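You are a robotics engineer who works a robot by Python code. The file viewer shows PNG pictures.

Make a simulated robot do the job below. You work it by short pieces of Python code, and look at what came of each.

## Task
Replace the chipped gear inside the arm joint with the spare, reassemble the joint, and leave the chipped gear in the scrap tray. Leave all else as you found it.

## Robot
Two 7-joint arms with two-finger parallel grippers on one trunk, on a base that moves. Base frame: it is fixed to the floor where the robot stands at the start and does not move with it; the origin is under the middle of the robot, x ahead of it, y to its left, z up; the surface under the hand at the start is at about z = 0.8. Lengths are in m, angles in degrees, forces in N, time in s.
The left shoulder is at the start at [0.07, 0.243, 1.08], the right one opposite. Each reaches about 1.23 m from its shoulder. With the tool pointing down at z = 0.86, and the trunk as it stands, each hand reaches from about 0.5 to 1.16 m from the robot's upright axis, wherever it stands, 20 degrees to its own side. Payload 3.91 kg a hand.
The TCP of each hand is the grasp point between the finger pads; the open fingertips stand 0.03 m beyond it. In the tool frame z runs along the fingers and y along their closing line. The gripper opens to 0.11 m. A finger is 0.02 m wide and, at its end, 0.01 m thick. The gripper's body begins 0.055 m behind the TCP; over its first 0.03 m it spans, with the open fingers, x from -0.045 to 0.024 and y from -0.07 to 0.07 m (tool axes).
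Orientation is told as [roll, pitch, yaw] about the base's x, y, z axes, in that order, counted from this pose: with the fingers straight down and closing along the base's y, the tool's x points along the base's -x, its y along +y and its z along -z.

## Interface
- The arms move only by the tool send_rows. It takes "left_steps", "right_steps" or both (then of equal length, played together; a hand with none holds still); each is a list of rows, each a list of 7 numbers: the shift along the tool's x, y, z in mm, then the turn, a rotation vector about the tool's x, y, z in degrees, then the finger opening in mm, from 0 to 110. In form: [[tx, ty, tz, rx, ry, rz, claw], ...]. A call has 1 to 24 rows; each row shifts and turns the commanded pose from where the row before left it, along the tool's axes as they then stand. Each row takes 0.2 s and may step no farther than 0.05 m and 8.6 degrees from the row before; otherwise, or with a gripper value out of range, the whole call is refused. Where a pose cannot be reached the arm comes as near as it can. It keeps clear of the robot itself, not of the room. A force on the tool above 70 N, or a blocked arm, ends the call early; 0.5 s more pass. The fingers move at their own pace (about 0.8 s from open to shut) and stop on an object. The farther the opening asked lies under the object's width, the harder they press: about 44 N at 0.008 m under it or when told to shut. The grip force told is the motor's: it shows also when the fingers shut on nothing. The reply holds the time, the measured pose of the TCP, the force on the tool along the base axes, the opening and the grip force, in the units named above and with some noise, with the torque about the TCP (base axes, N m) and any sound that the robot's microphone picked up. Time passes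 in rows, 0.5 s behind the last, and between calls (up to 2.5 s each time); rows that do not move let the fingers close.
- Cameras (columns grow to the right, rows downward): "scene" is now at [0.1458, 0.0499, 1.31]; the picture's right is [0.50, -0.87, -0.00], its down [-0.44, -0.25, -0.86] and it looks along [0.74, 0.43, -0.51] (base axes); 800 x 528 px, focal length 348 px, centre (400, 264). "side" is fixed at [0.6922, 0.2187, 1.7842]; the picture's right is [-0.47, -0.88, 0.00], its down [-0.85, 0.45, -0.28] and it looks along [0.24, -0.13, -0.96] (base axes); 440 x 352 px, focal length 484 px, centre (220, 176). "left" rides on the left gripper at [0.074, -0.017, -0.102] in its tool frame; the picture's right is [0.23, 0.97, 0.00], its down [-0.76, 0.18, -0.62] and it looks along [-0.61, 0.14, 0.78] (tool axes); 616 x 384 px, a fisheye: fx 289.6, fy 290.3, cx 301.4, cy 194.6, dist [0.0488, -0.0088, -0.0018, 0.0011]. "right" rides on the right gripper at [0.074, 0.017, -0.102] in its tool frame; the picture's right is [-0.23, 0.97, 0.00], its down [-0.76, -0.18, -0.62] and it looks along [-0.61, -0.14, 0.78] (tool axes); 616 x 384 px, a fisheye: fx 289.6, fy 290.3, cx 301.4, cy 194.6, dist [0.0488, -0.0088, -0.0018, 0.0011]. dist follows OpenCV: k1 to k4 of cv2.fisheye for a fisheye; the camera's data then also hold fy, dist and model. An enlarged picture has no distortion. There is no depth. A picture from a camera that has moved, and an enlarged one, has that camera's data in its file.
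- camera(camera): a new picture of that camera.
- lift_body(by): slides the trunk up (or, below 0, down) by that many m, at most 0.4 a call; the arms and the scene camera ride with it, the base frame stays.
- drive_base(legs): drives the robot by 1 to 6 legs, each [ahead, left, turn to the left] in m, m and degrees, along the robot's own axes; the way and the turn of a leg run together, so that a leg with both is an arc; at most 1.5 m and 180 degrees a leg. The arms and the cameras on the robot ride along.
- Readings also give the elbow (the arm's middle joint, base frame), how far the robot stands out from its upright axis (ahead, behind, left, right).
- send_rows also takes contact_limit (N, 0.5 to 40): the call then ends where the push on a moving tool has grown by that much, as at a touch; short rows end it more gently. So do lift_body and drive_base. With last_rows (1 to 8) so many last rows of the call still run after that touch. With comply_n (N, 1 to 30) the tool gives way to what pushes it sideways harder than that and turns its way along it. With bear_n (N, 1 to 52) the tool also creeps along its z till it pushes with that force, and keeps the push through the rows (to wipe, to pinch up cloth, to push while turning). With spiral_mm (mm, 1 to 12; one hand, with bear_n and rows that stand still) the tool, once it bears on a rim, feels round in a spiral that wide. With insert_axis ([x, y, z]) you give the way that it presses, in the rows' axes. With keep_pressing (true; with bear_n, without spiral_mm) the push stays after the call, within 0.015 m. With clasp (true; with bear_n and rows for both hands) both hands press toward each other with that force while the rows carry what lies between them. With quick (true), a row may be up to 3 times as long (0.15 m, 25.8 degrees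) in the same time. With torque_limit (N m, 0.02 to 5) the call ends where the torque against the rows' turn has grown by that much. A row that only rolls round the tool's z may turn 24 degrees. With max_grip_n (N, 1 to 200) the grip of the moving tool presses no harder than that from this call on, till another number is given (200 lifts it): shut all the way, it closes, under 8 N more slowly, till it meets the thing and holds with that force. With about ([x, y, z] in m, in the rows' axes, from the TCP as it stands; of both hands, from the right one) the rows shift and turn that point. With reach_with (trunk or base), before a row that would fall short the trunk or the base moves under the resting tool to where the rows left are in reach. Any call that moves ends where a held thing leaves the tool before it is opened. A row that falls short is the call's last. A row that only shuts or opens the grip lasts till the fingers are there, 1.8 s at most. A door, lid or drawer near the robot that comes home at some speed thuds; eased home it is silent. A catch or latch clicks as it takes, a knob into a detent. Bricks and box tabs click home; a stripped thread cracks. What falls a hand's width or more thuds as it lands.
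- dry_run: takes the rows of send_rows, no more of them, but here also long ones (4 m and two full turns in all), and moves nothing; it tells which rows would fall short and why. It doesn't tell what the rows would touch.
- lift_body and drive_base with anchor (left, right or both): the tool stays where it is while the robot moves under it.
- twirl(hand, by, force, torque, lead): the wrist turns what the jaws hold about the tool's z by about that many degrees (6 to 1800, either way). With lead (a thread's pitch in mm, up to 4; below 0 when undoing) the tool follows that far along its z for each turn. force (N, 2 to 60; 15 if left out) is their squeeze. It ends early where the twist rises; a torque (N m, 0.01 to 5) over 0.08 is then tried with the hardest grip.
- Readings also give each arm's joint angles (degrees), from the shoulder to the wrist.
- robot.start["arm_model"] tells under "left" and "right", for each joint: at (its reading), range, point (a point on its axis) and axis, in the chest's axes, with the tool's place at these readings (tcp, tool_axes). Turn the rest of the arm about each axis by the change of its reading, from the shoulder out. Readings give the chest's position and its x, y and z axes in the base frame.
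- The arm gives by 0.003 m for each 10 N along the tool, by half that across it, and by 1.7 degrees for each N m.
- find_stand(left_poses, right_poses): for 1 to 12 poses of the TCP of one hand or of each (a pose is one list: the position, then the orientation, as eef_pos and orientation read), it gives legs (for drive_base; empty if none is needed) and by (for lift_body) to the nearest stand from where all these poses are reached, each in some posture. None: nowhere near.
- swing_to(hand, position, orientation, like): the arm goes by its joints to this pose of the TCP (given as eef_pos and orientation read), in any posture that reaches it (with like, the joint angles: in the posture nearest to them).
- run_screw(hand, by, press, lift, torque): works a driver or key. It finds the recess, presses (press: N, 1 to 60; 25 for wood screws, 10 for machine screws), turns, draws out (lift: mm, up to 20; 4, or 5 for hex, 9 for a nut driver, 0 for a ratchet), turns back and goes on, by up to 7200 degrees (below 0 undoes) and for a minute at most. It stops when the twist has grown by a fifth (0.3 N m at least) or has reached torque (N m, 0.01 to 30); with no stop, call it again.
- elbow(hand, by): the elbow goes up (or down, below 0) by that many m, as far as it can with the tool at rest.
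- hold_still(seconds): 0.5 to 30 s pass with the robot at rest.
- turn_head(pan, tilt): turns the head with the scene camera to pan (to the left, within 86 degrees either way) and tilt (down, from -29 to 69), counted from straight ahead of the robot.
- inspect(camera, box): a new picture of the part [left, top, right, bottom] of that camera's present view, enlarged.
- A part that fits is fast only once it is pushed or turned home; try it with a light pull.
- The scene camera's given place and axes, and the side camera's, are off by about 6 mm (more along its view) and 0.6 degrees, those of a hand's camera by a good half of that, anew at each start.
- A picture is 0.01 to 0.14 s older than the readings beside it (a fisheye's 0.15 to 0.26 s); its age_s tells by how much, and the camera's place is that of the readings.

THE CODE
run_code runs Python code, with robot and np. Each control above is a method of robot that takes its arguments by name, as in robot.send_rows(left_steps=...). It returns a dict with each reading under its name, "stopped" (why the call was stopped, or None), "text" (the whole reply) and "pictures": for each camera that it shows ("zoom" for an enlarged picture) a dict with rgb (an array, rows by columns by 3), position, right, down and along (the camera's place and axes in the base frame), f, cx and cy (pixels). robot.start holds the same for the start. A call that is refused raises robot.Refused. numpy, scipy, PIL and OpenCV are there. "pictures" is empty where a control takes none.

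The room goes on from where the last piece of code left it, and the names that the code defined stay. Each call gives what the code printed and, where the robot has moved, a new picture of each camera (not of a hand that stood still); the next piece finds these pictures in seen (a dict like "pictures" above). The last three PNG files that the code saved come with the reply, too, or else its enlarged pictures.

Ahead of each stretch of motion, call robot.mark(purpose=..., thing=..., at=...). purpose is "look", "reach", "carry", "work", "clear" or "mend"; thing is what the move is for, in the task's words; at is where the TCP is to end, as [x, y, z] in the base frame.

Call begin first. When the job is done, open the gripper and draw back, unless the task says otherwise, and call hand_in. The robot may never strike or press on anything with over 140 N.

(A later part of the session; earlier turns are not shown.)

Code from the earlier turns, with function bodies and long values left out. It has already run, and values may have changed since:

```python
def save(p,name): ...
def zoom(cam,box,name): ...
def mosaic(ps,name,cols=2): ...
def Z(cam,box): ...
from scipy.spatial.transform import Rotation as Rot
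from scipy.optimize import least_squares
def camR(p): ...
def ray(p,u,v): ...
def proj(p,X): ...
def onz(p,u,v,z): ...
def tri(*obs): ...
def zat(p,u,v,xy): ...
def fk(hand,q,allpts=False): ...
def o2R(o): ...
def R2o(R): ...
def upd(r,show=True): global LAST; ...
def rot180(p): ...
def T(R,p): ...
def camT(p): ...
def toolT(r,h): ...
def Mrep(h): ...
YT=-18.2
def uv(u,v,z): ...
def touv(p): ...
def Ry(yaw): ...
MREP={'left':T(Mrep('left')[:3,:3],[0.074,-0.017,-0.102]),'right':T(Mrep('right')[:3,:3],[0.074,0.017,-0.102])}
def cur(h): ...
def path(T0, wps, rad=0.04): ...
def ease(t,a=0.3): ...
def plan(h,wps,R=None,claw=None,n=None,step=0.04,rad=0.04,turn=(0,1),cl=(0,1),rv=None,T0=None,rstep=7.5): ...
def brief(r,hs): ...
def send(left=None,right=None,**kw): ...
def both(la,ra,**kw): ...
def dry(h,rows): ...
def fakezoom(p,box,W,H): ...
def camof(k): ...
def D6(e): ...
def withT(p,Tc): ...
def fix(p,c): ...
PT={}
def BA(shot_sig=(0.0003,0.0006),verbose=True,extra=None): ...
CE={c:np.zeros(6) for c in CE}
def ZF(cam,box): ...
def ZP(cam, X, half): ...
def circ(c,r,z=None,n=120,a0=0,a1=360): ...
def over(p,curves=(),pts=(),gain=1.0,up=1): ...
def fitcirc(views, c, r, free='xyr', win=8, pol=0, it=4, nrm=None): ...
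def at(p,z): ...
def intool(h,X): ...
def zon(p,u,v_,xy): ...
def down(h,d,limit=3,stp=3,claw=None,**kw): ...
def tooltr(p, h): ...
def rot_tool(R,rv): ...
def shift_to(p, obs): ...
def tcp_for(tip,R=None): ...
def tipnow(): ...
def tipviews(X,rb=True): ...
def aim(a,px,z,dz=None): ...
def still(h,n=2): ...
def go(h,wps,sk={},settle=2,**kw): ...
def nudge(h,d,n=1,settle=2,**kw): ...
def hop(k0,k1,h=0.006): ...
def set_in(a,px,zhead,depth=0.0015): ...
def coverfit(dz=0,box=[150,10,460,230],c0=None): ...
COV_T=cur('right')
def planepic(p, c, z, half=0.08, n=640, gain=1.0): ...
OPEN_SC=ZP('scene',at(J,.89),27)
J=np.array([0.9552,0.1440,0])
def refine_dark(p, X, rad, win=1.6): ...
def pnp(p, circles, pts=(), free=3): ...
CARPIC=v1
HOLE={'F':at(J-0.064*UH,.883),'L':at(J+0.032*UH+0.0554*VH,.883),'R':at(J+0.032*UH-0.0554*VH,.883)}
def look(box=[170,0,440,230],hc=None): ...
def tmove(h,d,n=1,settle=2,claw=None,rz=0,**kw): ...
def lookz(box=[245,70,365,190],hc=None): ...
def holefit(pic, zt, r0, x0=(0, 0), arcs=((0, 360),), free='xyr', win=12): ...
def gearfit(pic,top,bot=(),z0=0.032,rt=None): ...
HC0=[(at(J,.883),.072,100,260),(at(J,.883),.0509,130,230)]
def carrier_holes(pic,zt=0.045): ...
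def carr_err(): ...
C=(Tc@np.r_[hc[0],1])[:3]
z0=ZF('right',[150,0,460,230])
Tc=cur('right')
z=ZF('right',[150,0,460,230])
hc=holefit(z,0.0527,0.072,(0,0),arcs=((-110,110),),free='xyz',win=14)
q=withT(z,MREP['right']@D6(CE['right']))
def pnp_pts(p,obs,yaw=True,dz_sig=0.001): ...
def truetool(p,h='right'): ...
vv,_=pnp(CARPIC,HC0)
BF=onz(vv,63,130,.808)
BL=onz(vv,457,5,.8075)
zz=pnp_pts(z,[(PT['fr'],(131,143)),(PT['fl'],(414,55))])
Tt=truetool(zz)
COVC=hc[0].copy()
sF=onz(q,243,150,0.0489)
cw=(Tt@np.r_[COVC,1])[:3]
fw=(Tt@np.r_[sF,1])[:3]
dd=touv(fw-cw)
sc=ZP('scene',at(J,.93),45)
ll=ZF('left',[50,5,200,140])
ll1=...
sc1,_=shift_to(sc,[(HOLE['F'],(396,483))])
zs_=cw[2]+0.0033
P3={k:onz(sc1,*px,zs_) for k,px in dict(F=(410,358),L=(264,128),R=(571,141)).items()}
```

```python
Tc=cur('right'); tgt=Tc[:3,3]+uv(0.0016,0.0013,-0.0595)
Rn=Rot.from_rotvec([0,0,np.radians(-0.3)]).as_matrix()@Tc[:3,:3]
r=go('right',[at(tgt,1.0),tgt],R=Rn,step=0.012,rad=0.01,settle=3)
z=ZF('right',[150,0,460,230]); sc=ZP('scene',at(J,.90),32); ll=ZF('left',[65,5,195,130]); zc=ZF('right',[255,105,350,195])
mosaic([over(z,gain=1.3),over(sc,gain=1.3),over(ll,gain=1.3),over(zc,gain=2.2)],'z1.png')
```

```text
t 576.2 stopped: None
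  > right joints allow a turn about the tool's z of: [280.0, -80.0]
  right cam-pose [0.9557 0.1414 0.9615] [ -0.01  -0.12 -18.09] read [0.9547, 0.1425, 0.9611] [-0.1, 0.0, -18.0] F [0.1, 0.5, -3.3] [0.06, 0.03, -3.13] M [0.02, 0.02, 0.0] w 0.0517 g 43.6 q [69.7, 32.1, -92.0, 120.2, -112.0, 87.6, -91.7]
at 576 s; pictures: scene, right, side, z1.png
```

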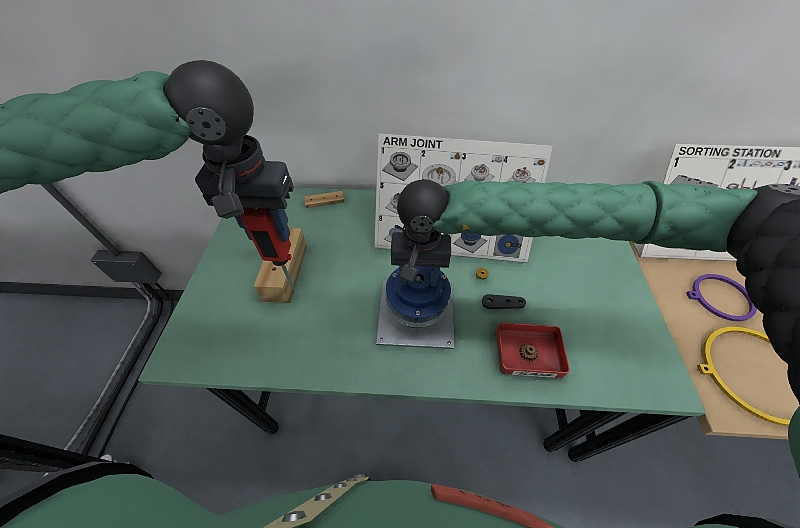

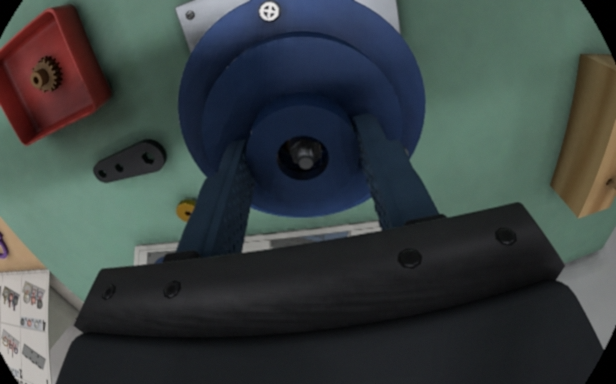

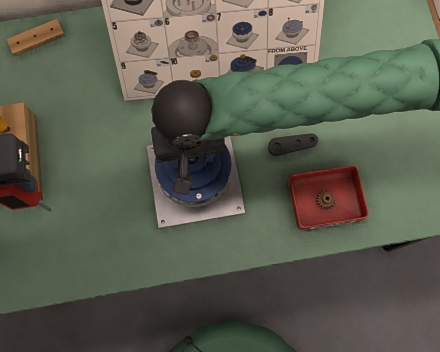

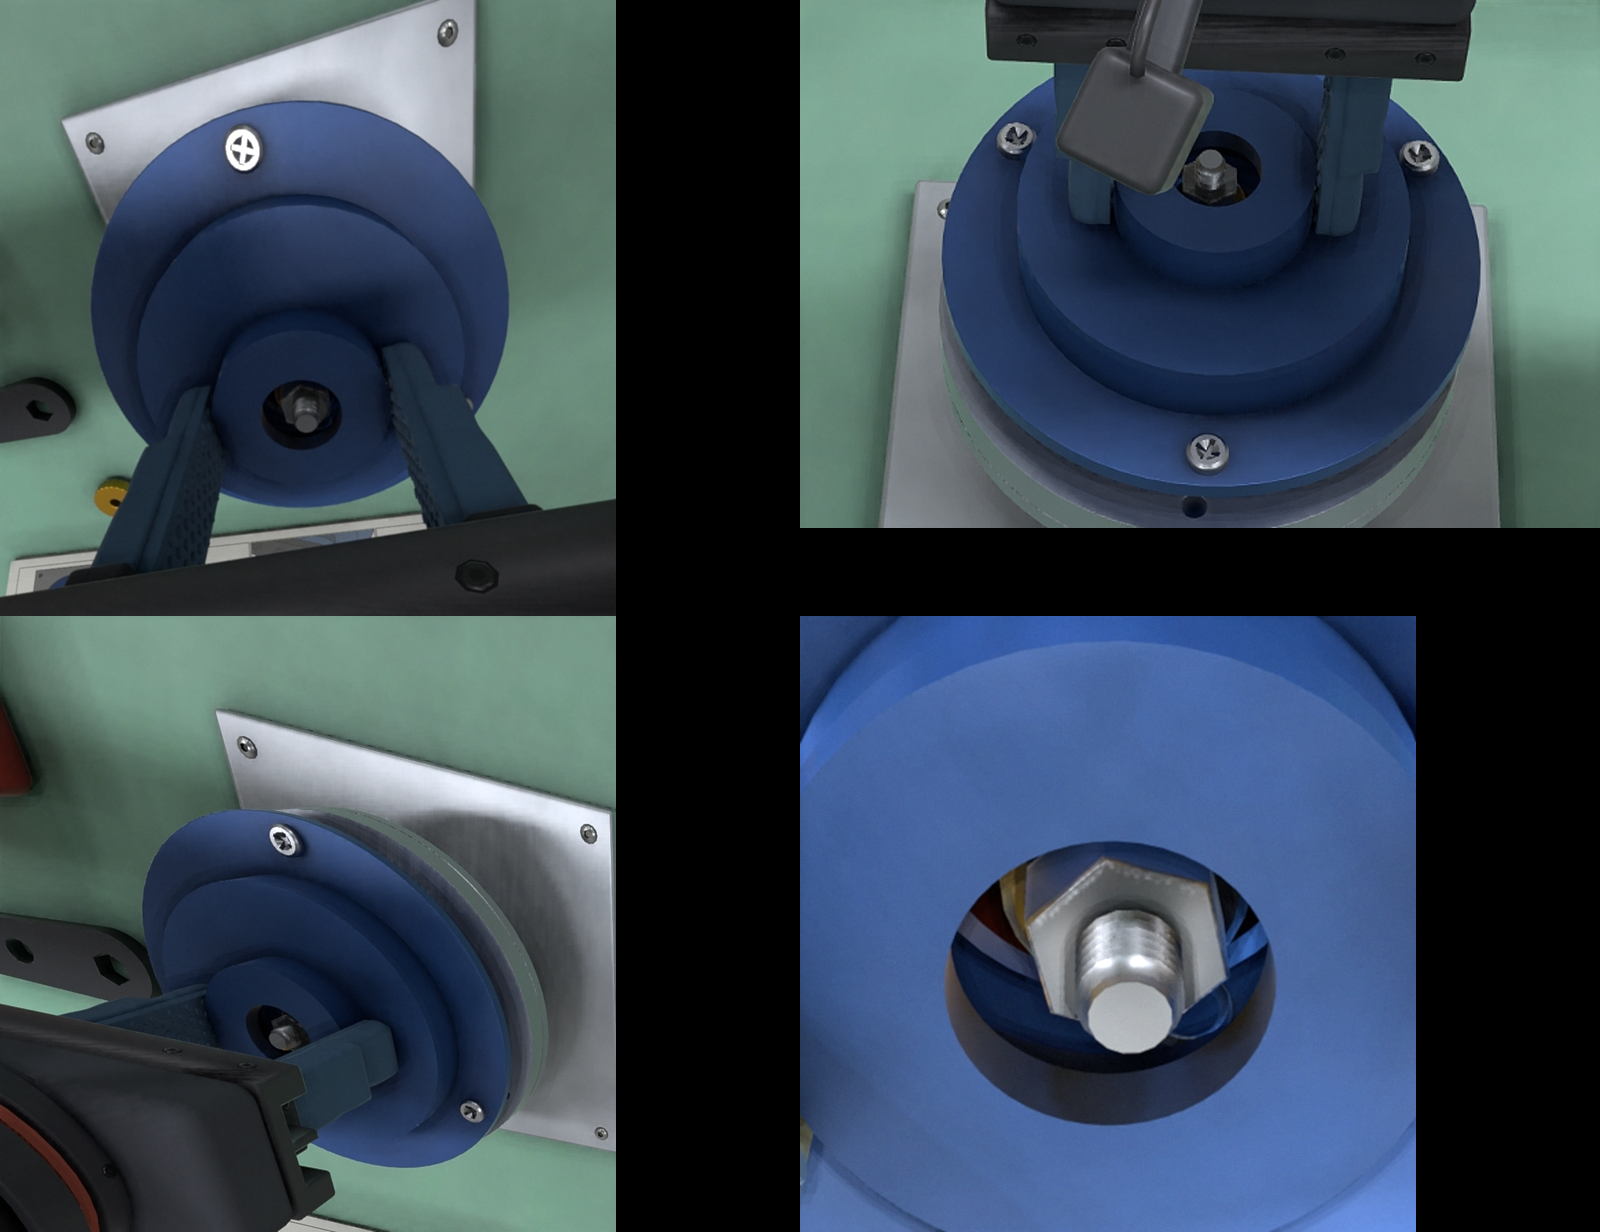

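```python
zz=pnp_pts(z,[(PT['fr'],(95,143)),(PT['fl'],(447,33))]); Tt=truetool(zz); cw=(Tt@np.r_[COVC,1])[:3]; print('flange z',cw[2],'centre err uv',touv(at(J,cw[2])-cw)*1000)
qc=withT(zc,MREP['right']@D6(CE['right'])); zt=Tt[2,3]-0.9492
st=onz(qc,330,400,zt); hh=holefit(zc,COVC[2]-0.037,0.012,(0,0),free='xyr',win=12); print('stud in tool',st*1000,'hole',hh[0]*1000,hh[1])
ll1=pnp_pts(ll,[(PT['fr'],(247,131)),(PT['fl'],(588,217)),(PT['bl'],(601,517))])
sc1,_=shift_to(sc,[(HOLE['F'],(394,506))]); print('stud scene',touv(onz(sc1,410,160,.9492)-J)*1000)
zs_=cw[2]+0.0033
for k,px in dict(F=(407,450),L=(215,136),R=(621,154)).items(): print(k,'scene',touv(onz(sc1,*px,zs_)-at(HOLE[k],zs_))*1000)
for k,px in dict(F=(283,224),L=(471,495)).items(): print(k,'left',touv(onz(ll1,*px,zs_)-at(HOLE[k],zs_))*1000)
```

```text
pnp_pts [-0.52  0.74 -0.14] 0.01 0.1
flange z 0.9090797507739945 centre err uv [-0.3376  1.933   0.    ]
stud in tool [-0.6958  1.229  12.1187] hole [-0.2542 -0.0896 15.2384] 0.012029267474194834
pnp_pts [1.33 0.22 0.09] -0.08 0.5
stud scene [ -0.236    0.1719 949.2   ]
F scene [ 0.0194 -2.3759  0.    ]
L scene [-0.984  -2.1405  0.    ]
R scene [-0.4971 -2.1992  0.    ]
F left [ 0.5039 -3.4975  0.    ]
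L left [-0.4204 -2.7409  0.    ]
at 576 s; pictures: none, as the robot has not moved
```

```python
r=tmove('right',[-0.3,1.8,4.0],n=2,settle=3,rz=0.2)
def stud_err():
    zc=ZF('right',[255,105,350,195]); zt=cur('right')[2,3]-0.9492-0.0002
    h=holefit(zc,zt,0.003,(-0.0003,0),free='xyr',win=14); print('stud',h[0]*1000,h[1],h[2]); return zc,h
zc,h=stud_err()
qc=withT(zc,MREP['right']@D6(CE['right']))
z=ZF('right',[150,0,460,230]); sc=ZP('scene',at(J,.90),32); ll=ZF('left',[65,5,195,130])
mosaic([over(z,gain=1.3),over(sc,gain=1.3),over(ll,gain=1.3),over(qc,[circ(h[0],h[1],n=30)],gain=2.0)],'z1.png')
```

```text
t 577.3 stopped: None
  > right joints allow a turn about the tool's z of: [280.0, -80.0]
  right cam-pose [0.957  0.146  0.9577] [ -0.02  -0.07 -18.58] read [0.9548, 0.1445, 0.9567] [-0.1, 0.0, -18.5] F [0.3, -0.5, -2.5] [0.07, 0.05, -3.02] M [0.01, 0.02, -0.02] w 0.0517 g 44.0 q [69.4, 31.7, -92.2, 119.8, -112.3, 87.6, -91.1]
stud [-0.1478 -0.0833  8.2904] 0.0031278989289447775 1.678746025368429
at 577 s; pictures: scene, right, side, z1.png
```

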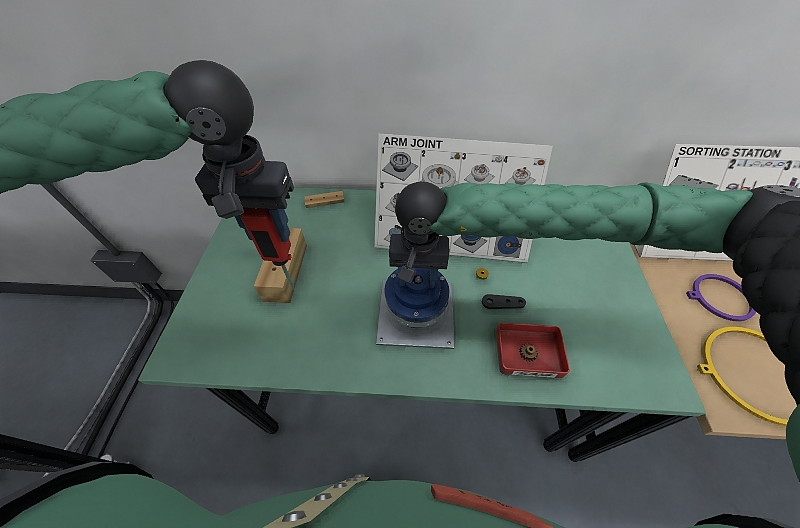

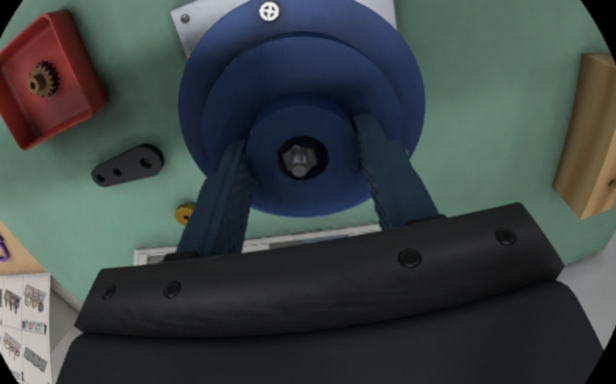

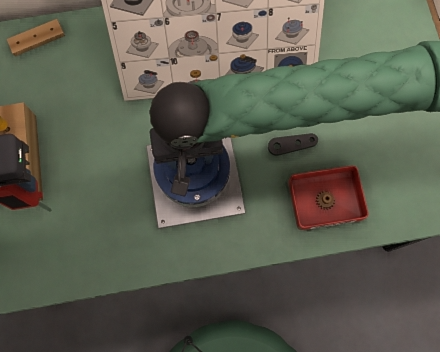

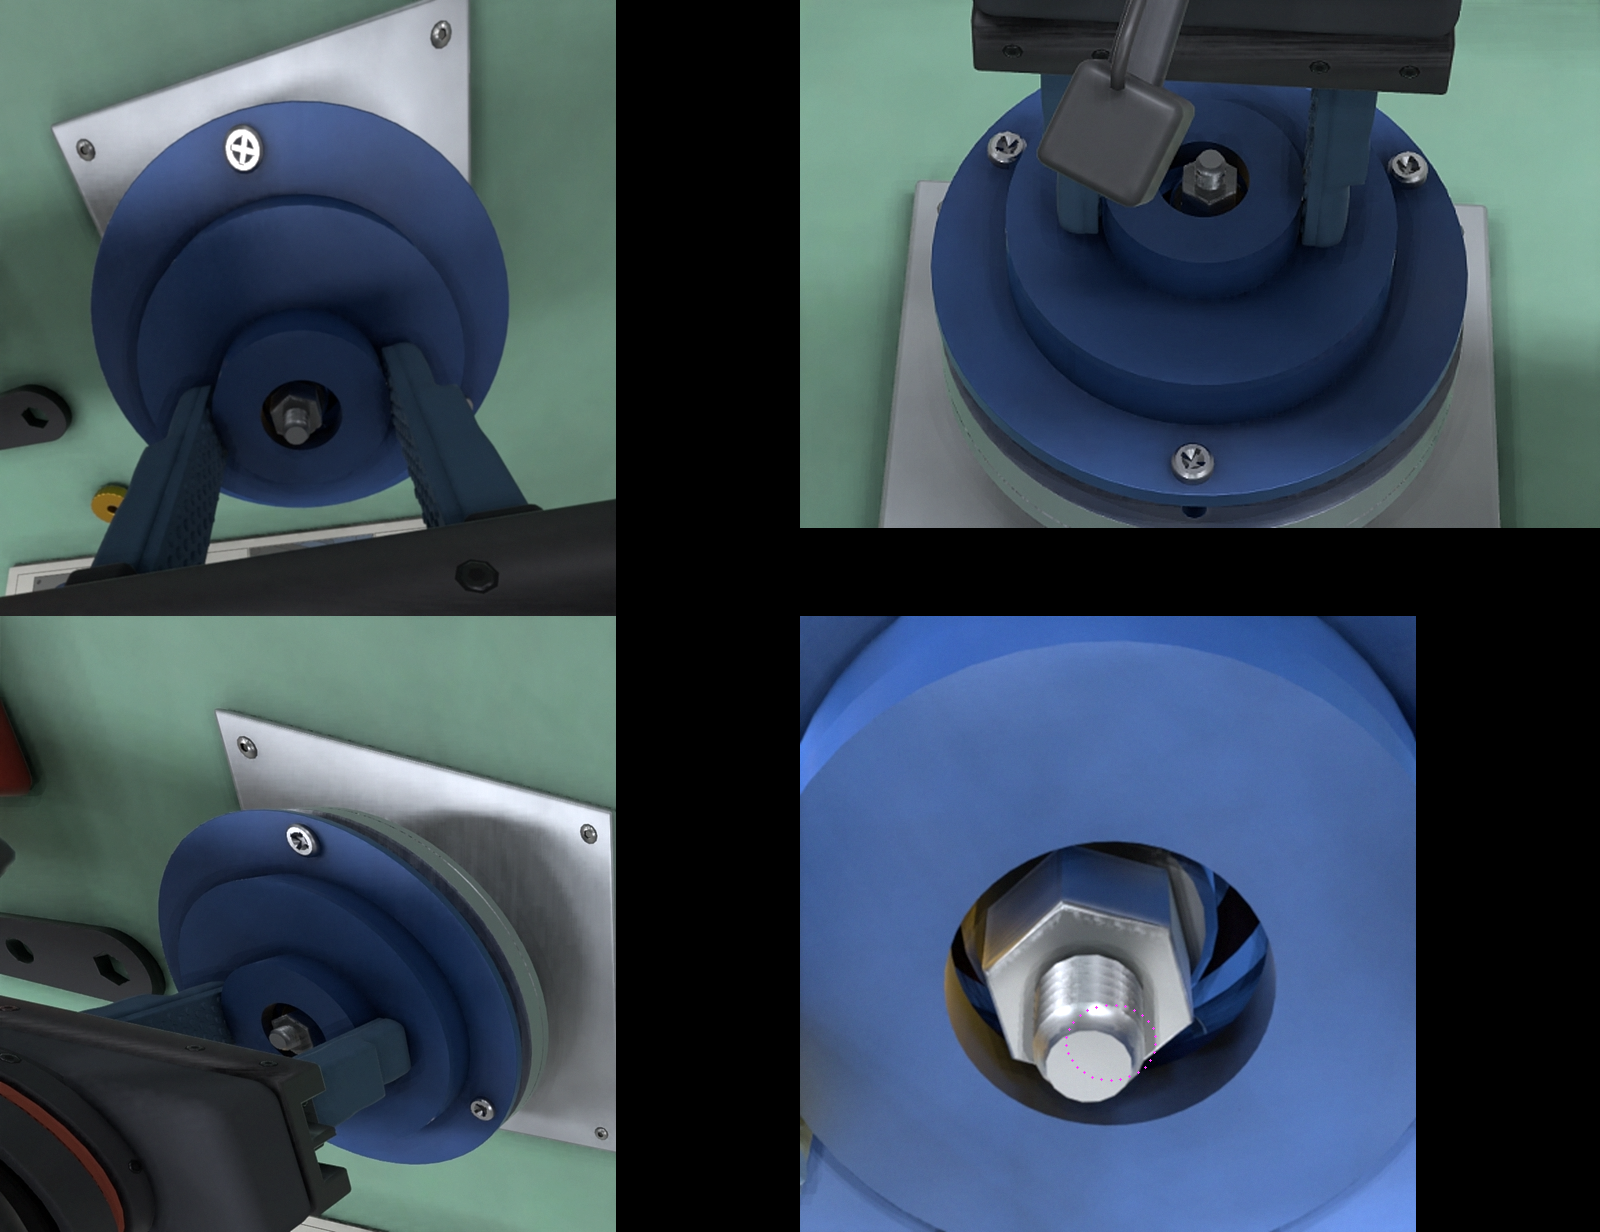

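```python
zz=pnp_pts(z,[(PT['fr'],(86,150)),(PT['fl'],(440,35))]); Tt=truetool(zz); cw=(Tt@np.r_[COVC,1])[:3]; print('flange z',cw[2],'centre err uv',touv(at(J,cw[2])-cw)*1000)
zt=Tt[2,3]-0.9492; st=onz(qc,289,450,zt); print('stud in tool',st*1000)
sc1,_=shift_to(sc,[(at(J,.9492)+uv(-.0002,.0002,0),(410,160))]); zs_=cw[2]+0.0033
for k,px in dict(F=(393,461),L=(206,146),R=(609,165)).items(): print(k,'scene',touv(onz(sc1,*px,zs_)-at(HOLE[k],zs_))*1000)
ll1=pnp_pts(ll,[(PT['fr'],(247,131)),(PT['fl'],(588,217)),(PT['bl'],(601,517))])
for k,px in dict(F=(298,224),L=(482,493)).items(): print(k,'left',touv(onz(ll1,*px,zs_)-at(HOLE[k],zs_))*1000)
```

```text
pnp_pts [-1.54 -0.78 -0.31] -0.01 0.3
flange z 0.905146631503005 centre err uv [ 0.3735 -1.1397  0.    ]
stud in tool [-1.6319 -2.0001  8.1853]
F scene [-1.0886  1.0329  0.    ]
L scene [-1.6377  0.3919  0.    ]
R scene [-1.5132  0.7432  0.    ]
pnp_pts [1.41 0.22 0.09] -0.08 0.5
F left [ 0.015 -0.348  0.   ]
L left [-0.7339  0.6128  0.    ]
at 577 s; pictures: none, as the robot has not moved
```

```python
r=send(right=[[-0.55,-0.6,0.5,0,0,0,0]]+[[0,0,1.0,0,0,0,0]]*17,contact_limit=8)
r=send(right=still('right',2))
z=ZF('right',[150,0,460,230]); sc=ZP('scene',at(J,.90),32); ll=ZF('left',[65,5,195,130]); zc=ZF('right',[255,105,350,195])
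mosaic([over(z,gain=1.3),over(sc,gain=1.3),over(ll,gain=1.3),over(zc,gain=2.0)],'z1.png')
```

```text
t 581.7 stopped: stopped in row 18 (right hand): the force on the tool changed by as much as was asked; the commanded pose now lies on the row's line, as far along as the tool got
  > right joints allow a turn about the tool's z of: [280.0, -80.0]
  > stopped in row 18 (right hand): the force on the tool changed by as much as was asked; the commanded pose now lies on the row's line, as far along as the tool got
  right cam-pose [0.9574 0.1448 0.942 ] [  0.02  -0.21 -18.35] read [0.9554, 0.1442, 0.9414] [0.0, -0.2, -18.3] F [0.3, -0.8, -1.9]  M [0.04, 0.02, 0.06] w 0.0517 g 44.3 q [68.5, 31.7, -92.9, 119.1, -113.5, 86.6, -91.7]
t 582.2 stopped: None
  > right joints allow a turn about the tool's z of: [280.0, -80.0]
  right cam-pose [0.9569 0.1441 0.9431] [ -0.39  -0.25 -18.24] read [0.9555, 0.1447, 0.9419] [-0.4, -0.2, -18.3] F [-1.4, -2.6, -0.8] [-0.76, -0.77, -1.57] M [0.07, -0.07, 0.11] w 0.0517 g 44.3 q [68.7, 31.4, -93.0, 118.9, -113.5, 87.0, -91.7]
at 582 s; pictures: scene, right, side, z1.png
```

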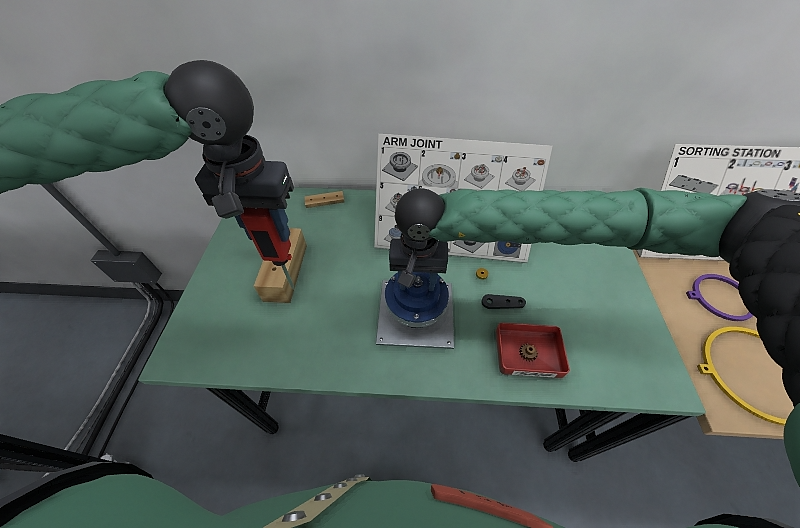

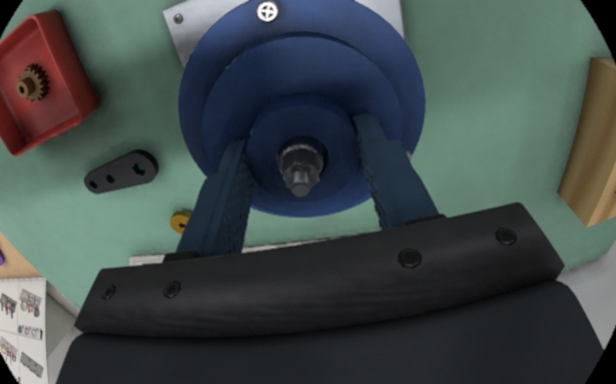

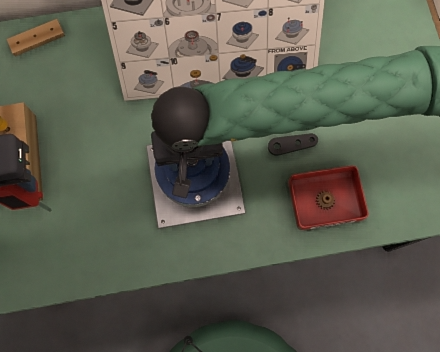

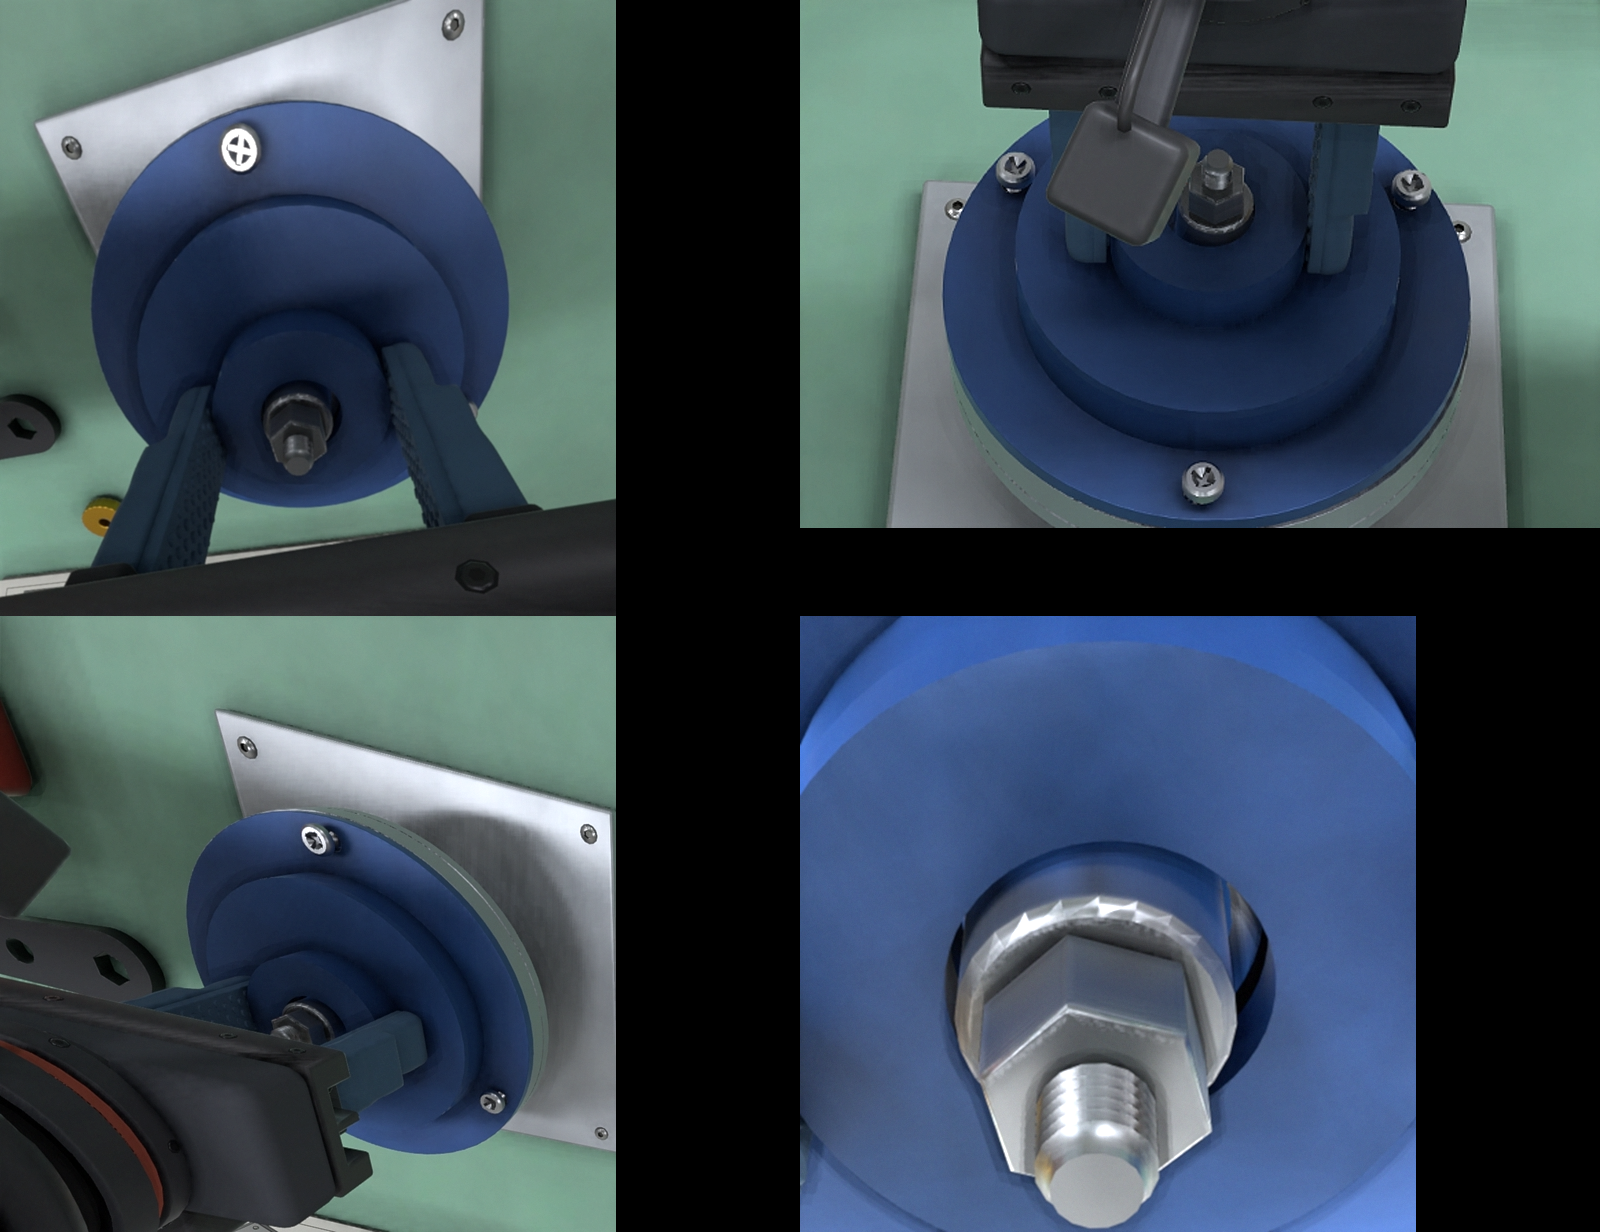

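```python
zz=pnp_pts(z,[(PT['fr'],(71,148)),(PT['fl'],(453,25))]); Tt=truetool(zz); cw=(Tt@np.r_[COVC,1])[:3]; print('flange z',cw[2],'centre err uv',touv(at(J,cw[2])-cw)*1000)
qc=withT(zc,MREP['right']@D6(CE['right'])); st=onz(qc,296,574,Tt[2,3]-0.9492); print('stud in tool',st*1000)
sc1,dd=shift_to(sc,[(PT['bl'],(155,209)),(PT['br'],(661,231))]); print(dd,'stud',touv(onz(sc1,417,160,.9492)-J)*1000)
ll1=pnp_pts(ll,[(PT['fr'],(247,131)),(PT['fl'],(588,217)),(PT['bl'],(601,517))])
print('flange scene',fitcirc([(sc1,60,300)],at(J,.8893),.072,'xy',win=8), 'left',fitcirc([(ll1,20,260)],at(J,.8893),.072,'xy',win=8),J)
X,e=tri((sc1,402,478),(ll1,315,222),(zz,239,150)); print('F',touv(X-at(HOLE['F'],0))*1000,e)
X,e=tri((sc1,215,167),(ll1,490,486)); print('L',touv(X-at(HOLE['L'],0))*1000,e)
print('R',touv(onz(sc1,612,184,.897)-at(HOLE['R'],0))*1000)
mosaic([ZP('scene',at(HOLE[k],.893),14) for k in 'LRF']+[ZP('left',at(HOLE['F'],.893),22)],'z1.png')
```

```text
pnp_pts [-0.33  1.68 -1.48] -0.08 1.5
flange z 0.8894205157240501 centre err uv [-0.5995 -1.5128  0.    ]
stud in tool [-0.6094 -1.2662 -7.5424]
[0.0005 0.0006 0.0002] stud [  0.0607   0.0014 949.2   ]
pnp_pts [1.48 0.49 0.04] -0.08 0.5
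flange scene (array([0.956 , 0.1448, 0.8893]), np.float64(0.072), 0.3739807293144407) left (array([0.9557, 0.1469, 0.8893]), np.float64(0.072), 0.7114523938147378) [0.9552 0.144  0.    ]
F [  0.1269   0.1139 898.1848] [0.1, 0.4, 0.5]
L [ -0.5034  -0.117  897.7729] [0.3, 0.3]
R [  0.4332   0.6127 897.    ]
at 582 s; pictures: z1.png
```

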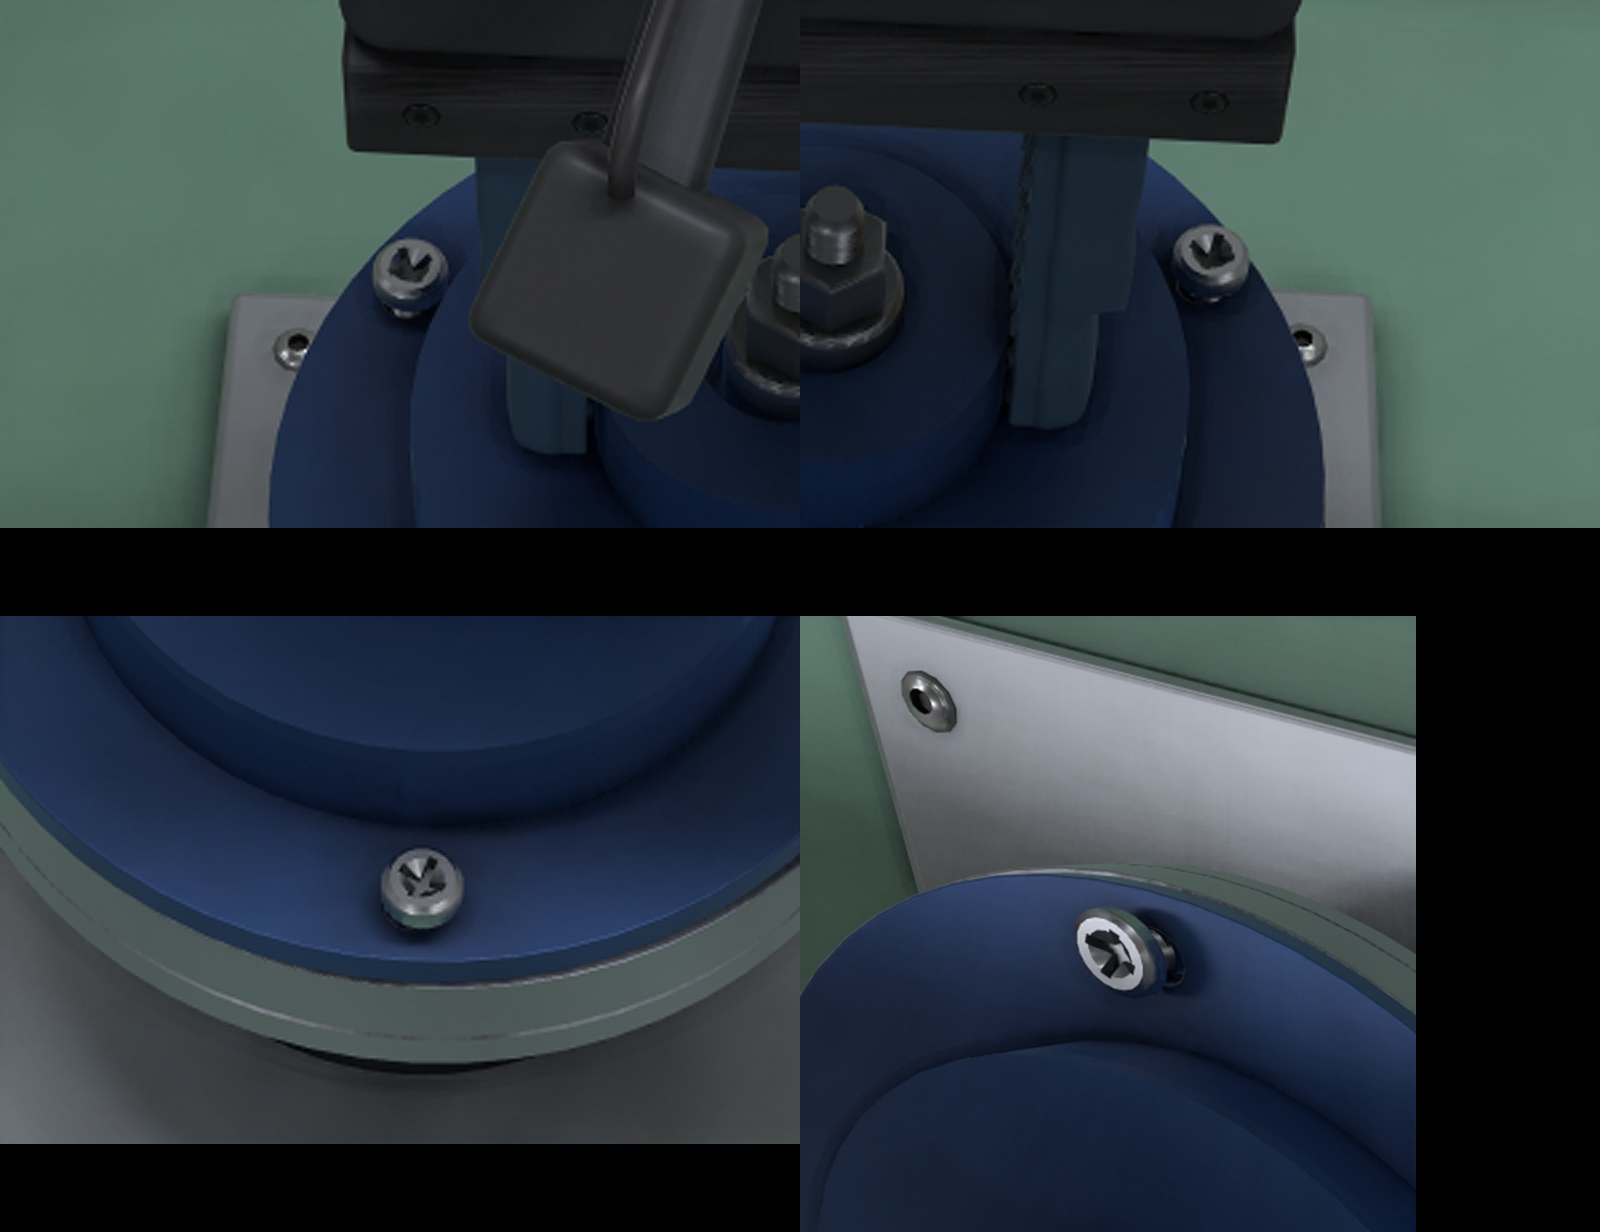

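```python
robot.mark(purpose='work',thing='cover: centre it and press it home',at=list(at(J,0.9415)))
r=send(right=[[0.25,-0.55,-0.1,0,0,0,0]]*2+still('right',3))
def cov_state():
    z=ZF('right',[150,0,460,230]); zc=ZF('right',[255,115,350,205]); sc=ZP('scene',at(J,.90),32); ll=ZF('left',[65,5,195,130])
    mosaic([over(z,gain=1.3),over(sc,gain=1.3),over(ll,gain=1.3),over(zc,gain=2.0)],'z1.png'); return z,zc,sc,ll
z,zc,sc,ll=cov_state()
```

```text
t 583.2 stopped: None
  > right joints allow a turn about the tool's z of: [280.0, -80.0]
  right cam-pose [0.9554 0.1437 0.942 ] [ -0.3   -0.21 -18.38] read [0.9537, 0.1436, 0.9434] [-0.3, -0.2, -18.2] F [0.5, -0.4, -2.6] [0.64, 0.69, -2.21] M [0.06, -0.04, 0.01] w 0.0517 g 44.3 q [68.6, 31.7, -93.0, 119.2, -113.6, 86.9, -91.5]
at 583 s; pictures: scene, side, z1.png
```

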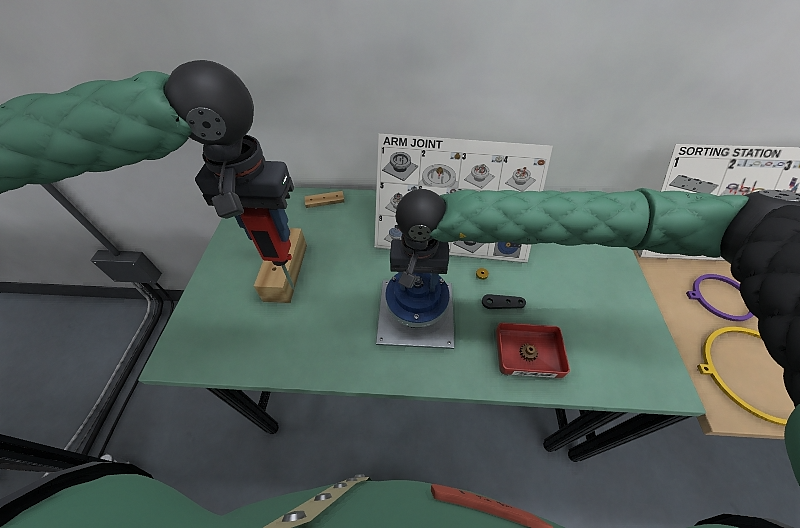

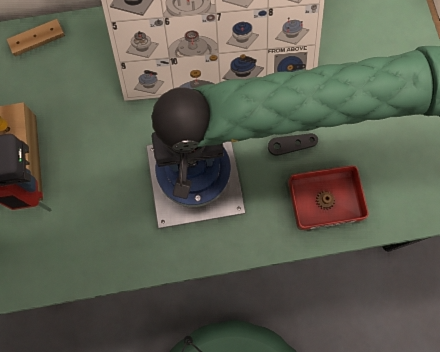

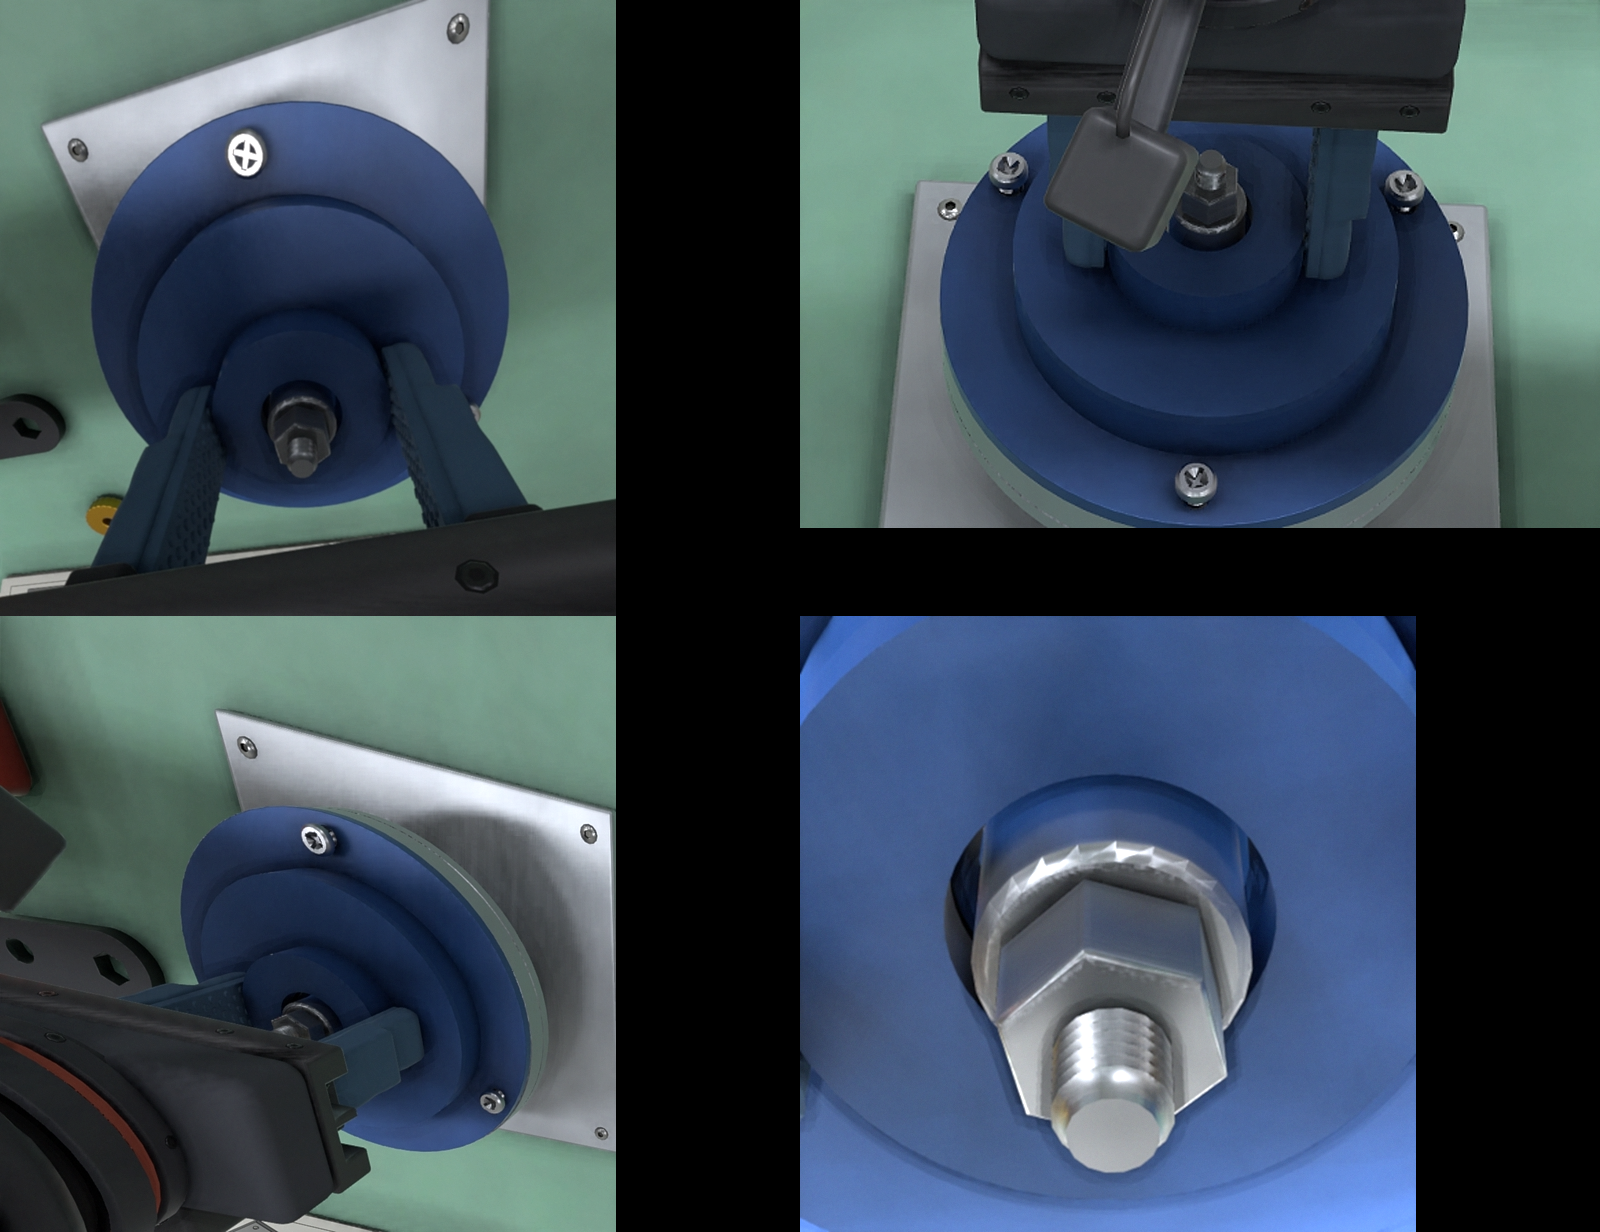

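```python
zz=pnp_pts(z,[(PT['fr'],(78,150)),(PT['fl'],(458,27))]); Tt=truetool(zz); cw=(Tt@np.r_[COVC,1])[:3]; print('flange z',cw[2],'centre err uv',touv(at(J,cw[2])-cw)*1000)
qc=withT(zc,MREP['right']@D6(CE['right'])); st=onz(qc,313,519,Tt[2,3]-0.9492); print('stud in tool',st*1000,'hole',hh[0]*1000)
sc1,dd=shift_to(sc,[(PT['bl'],(150,209)),(PT['br'],(654,231))]); f=fitcirc([(sc1,60,300)],at(J,.8893),.072,'xy',win=8); print('flange scene',touv(f[0]-J)*1000)
if np.hypot(*(st[:2]-hh[0][:2]))<0.0014:
    r=send(right=still('right',5),bear_n=7)
    robot.mark(purpose='clear',thing='cover',at=list(at(J,1.0)))
    r=send(right=[[0,0,0,0,0,0,68]])
    z,zc,sc,ll=cov_state()
```

```text
pnp_pts [-0.73  0.03 -0.2 ] -0.06 0.4
flange z 0.8895267389551291 centre err uv [0.5154 0.8929 0.    ]
stud in tool [-1.6875 -0.4134 -7.4355] hole [-0.2542 -0.0896 15.2384]
flange scene [ -0.8482   0.1424 889.3   ]
at 583 s; pictures: none, as the robot has not moved
```

```python
r=send(right=[[-0.5,0.1,0,0,0,0,0]]+still('right',2))
r=send(right=still('right',5),bear_n=7)
robot.mark(purpose='clear',thing='cover',at=list(at(J,1.0)))
r=send(right=[[0,0,0,0,0,0,68]]+[[0,0,0,0,0,0,68]])
z,zc,sc,ll=cov_state()
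```

```text
t 583.9 stopped: None
  > right joints allow a turn about the tool's z of: [280.0, -80.0]
  right cam-pose [0.9572 0.1432 0.942 ] [ -0.37  -0.13 -18.4 ] read [0.9554, 0.1428, 0.9425] [-0.3, -0.1, -18.2] F [-0.7, -0.3, -2.4] [-0.72, 0.09, -1.96] M [0.02, -0.03, 0.03] w 0.0517 g 44.0 q [68.7, 31.6, -93.0, 119.1, -113.4, 87.0, -91.7]
t 585.1 stopped: None
  > right joints allow a turn about the tool's z of: [280.0, -80.0]
  right cam-pose [0.9549 0.142  0.9413] [ -0.06  -0.29 -18.36] read [0.9555, 0.1425, 0.9417] [-0.1, -0.1, -18.3] F [-1.0, -2.0, 3.2] [-0.68, -0.11, 2.82] M [0.37, 0.02, 0.05] w 0.0517 g 43.8 q [68.5, 31.8, -92.9, 119.0, -113.5, 86.5, -91.9]
t 586.3 stopped: None
  > right joints allow a turn about the tool's z of: [280.0, -80.0]
  right cam-pose [0.9571 0.1429 0.9408] [  0.02  -0.05 -18.2 ] read [0.9559, 0.142, 0.9417] [-0.2, 0.1, -18.2] F [-0.3, 0.0, -0.8] [-0.01, -0.09, -0.49] M [-0.01, -0.01, 0.02] w 0.0677 g 0.0 q [68.5, 31.8, -92.9, 119.0, -113.4, 86.5, -92.1]
at 586 s; pictures: scene, right, side, z1.png
```

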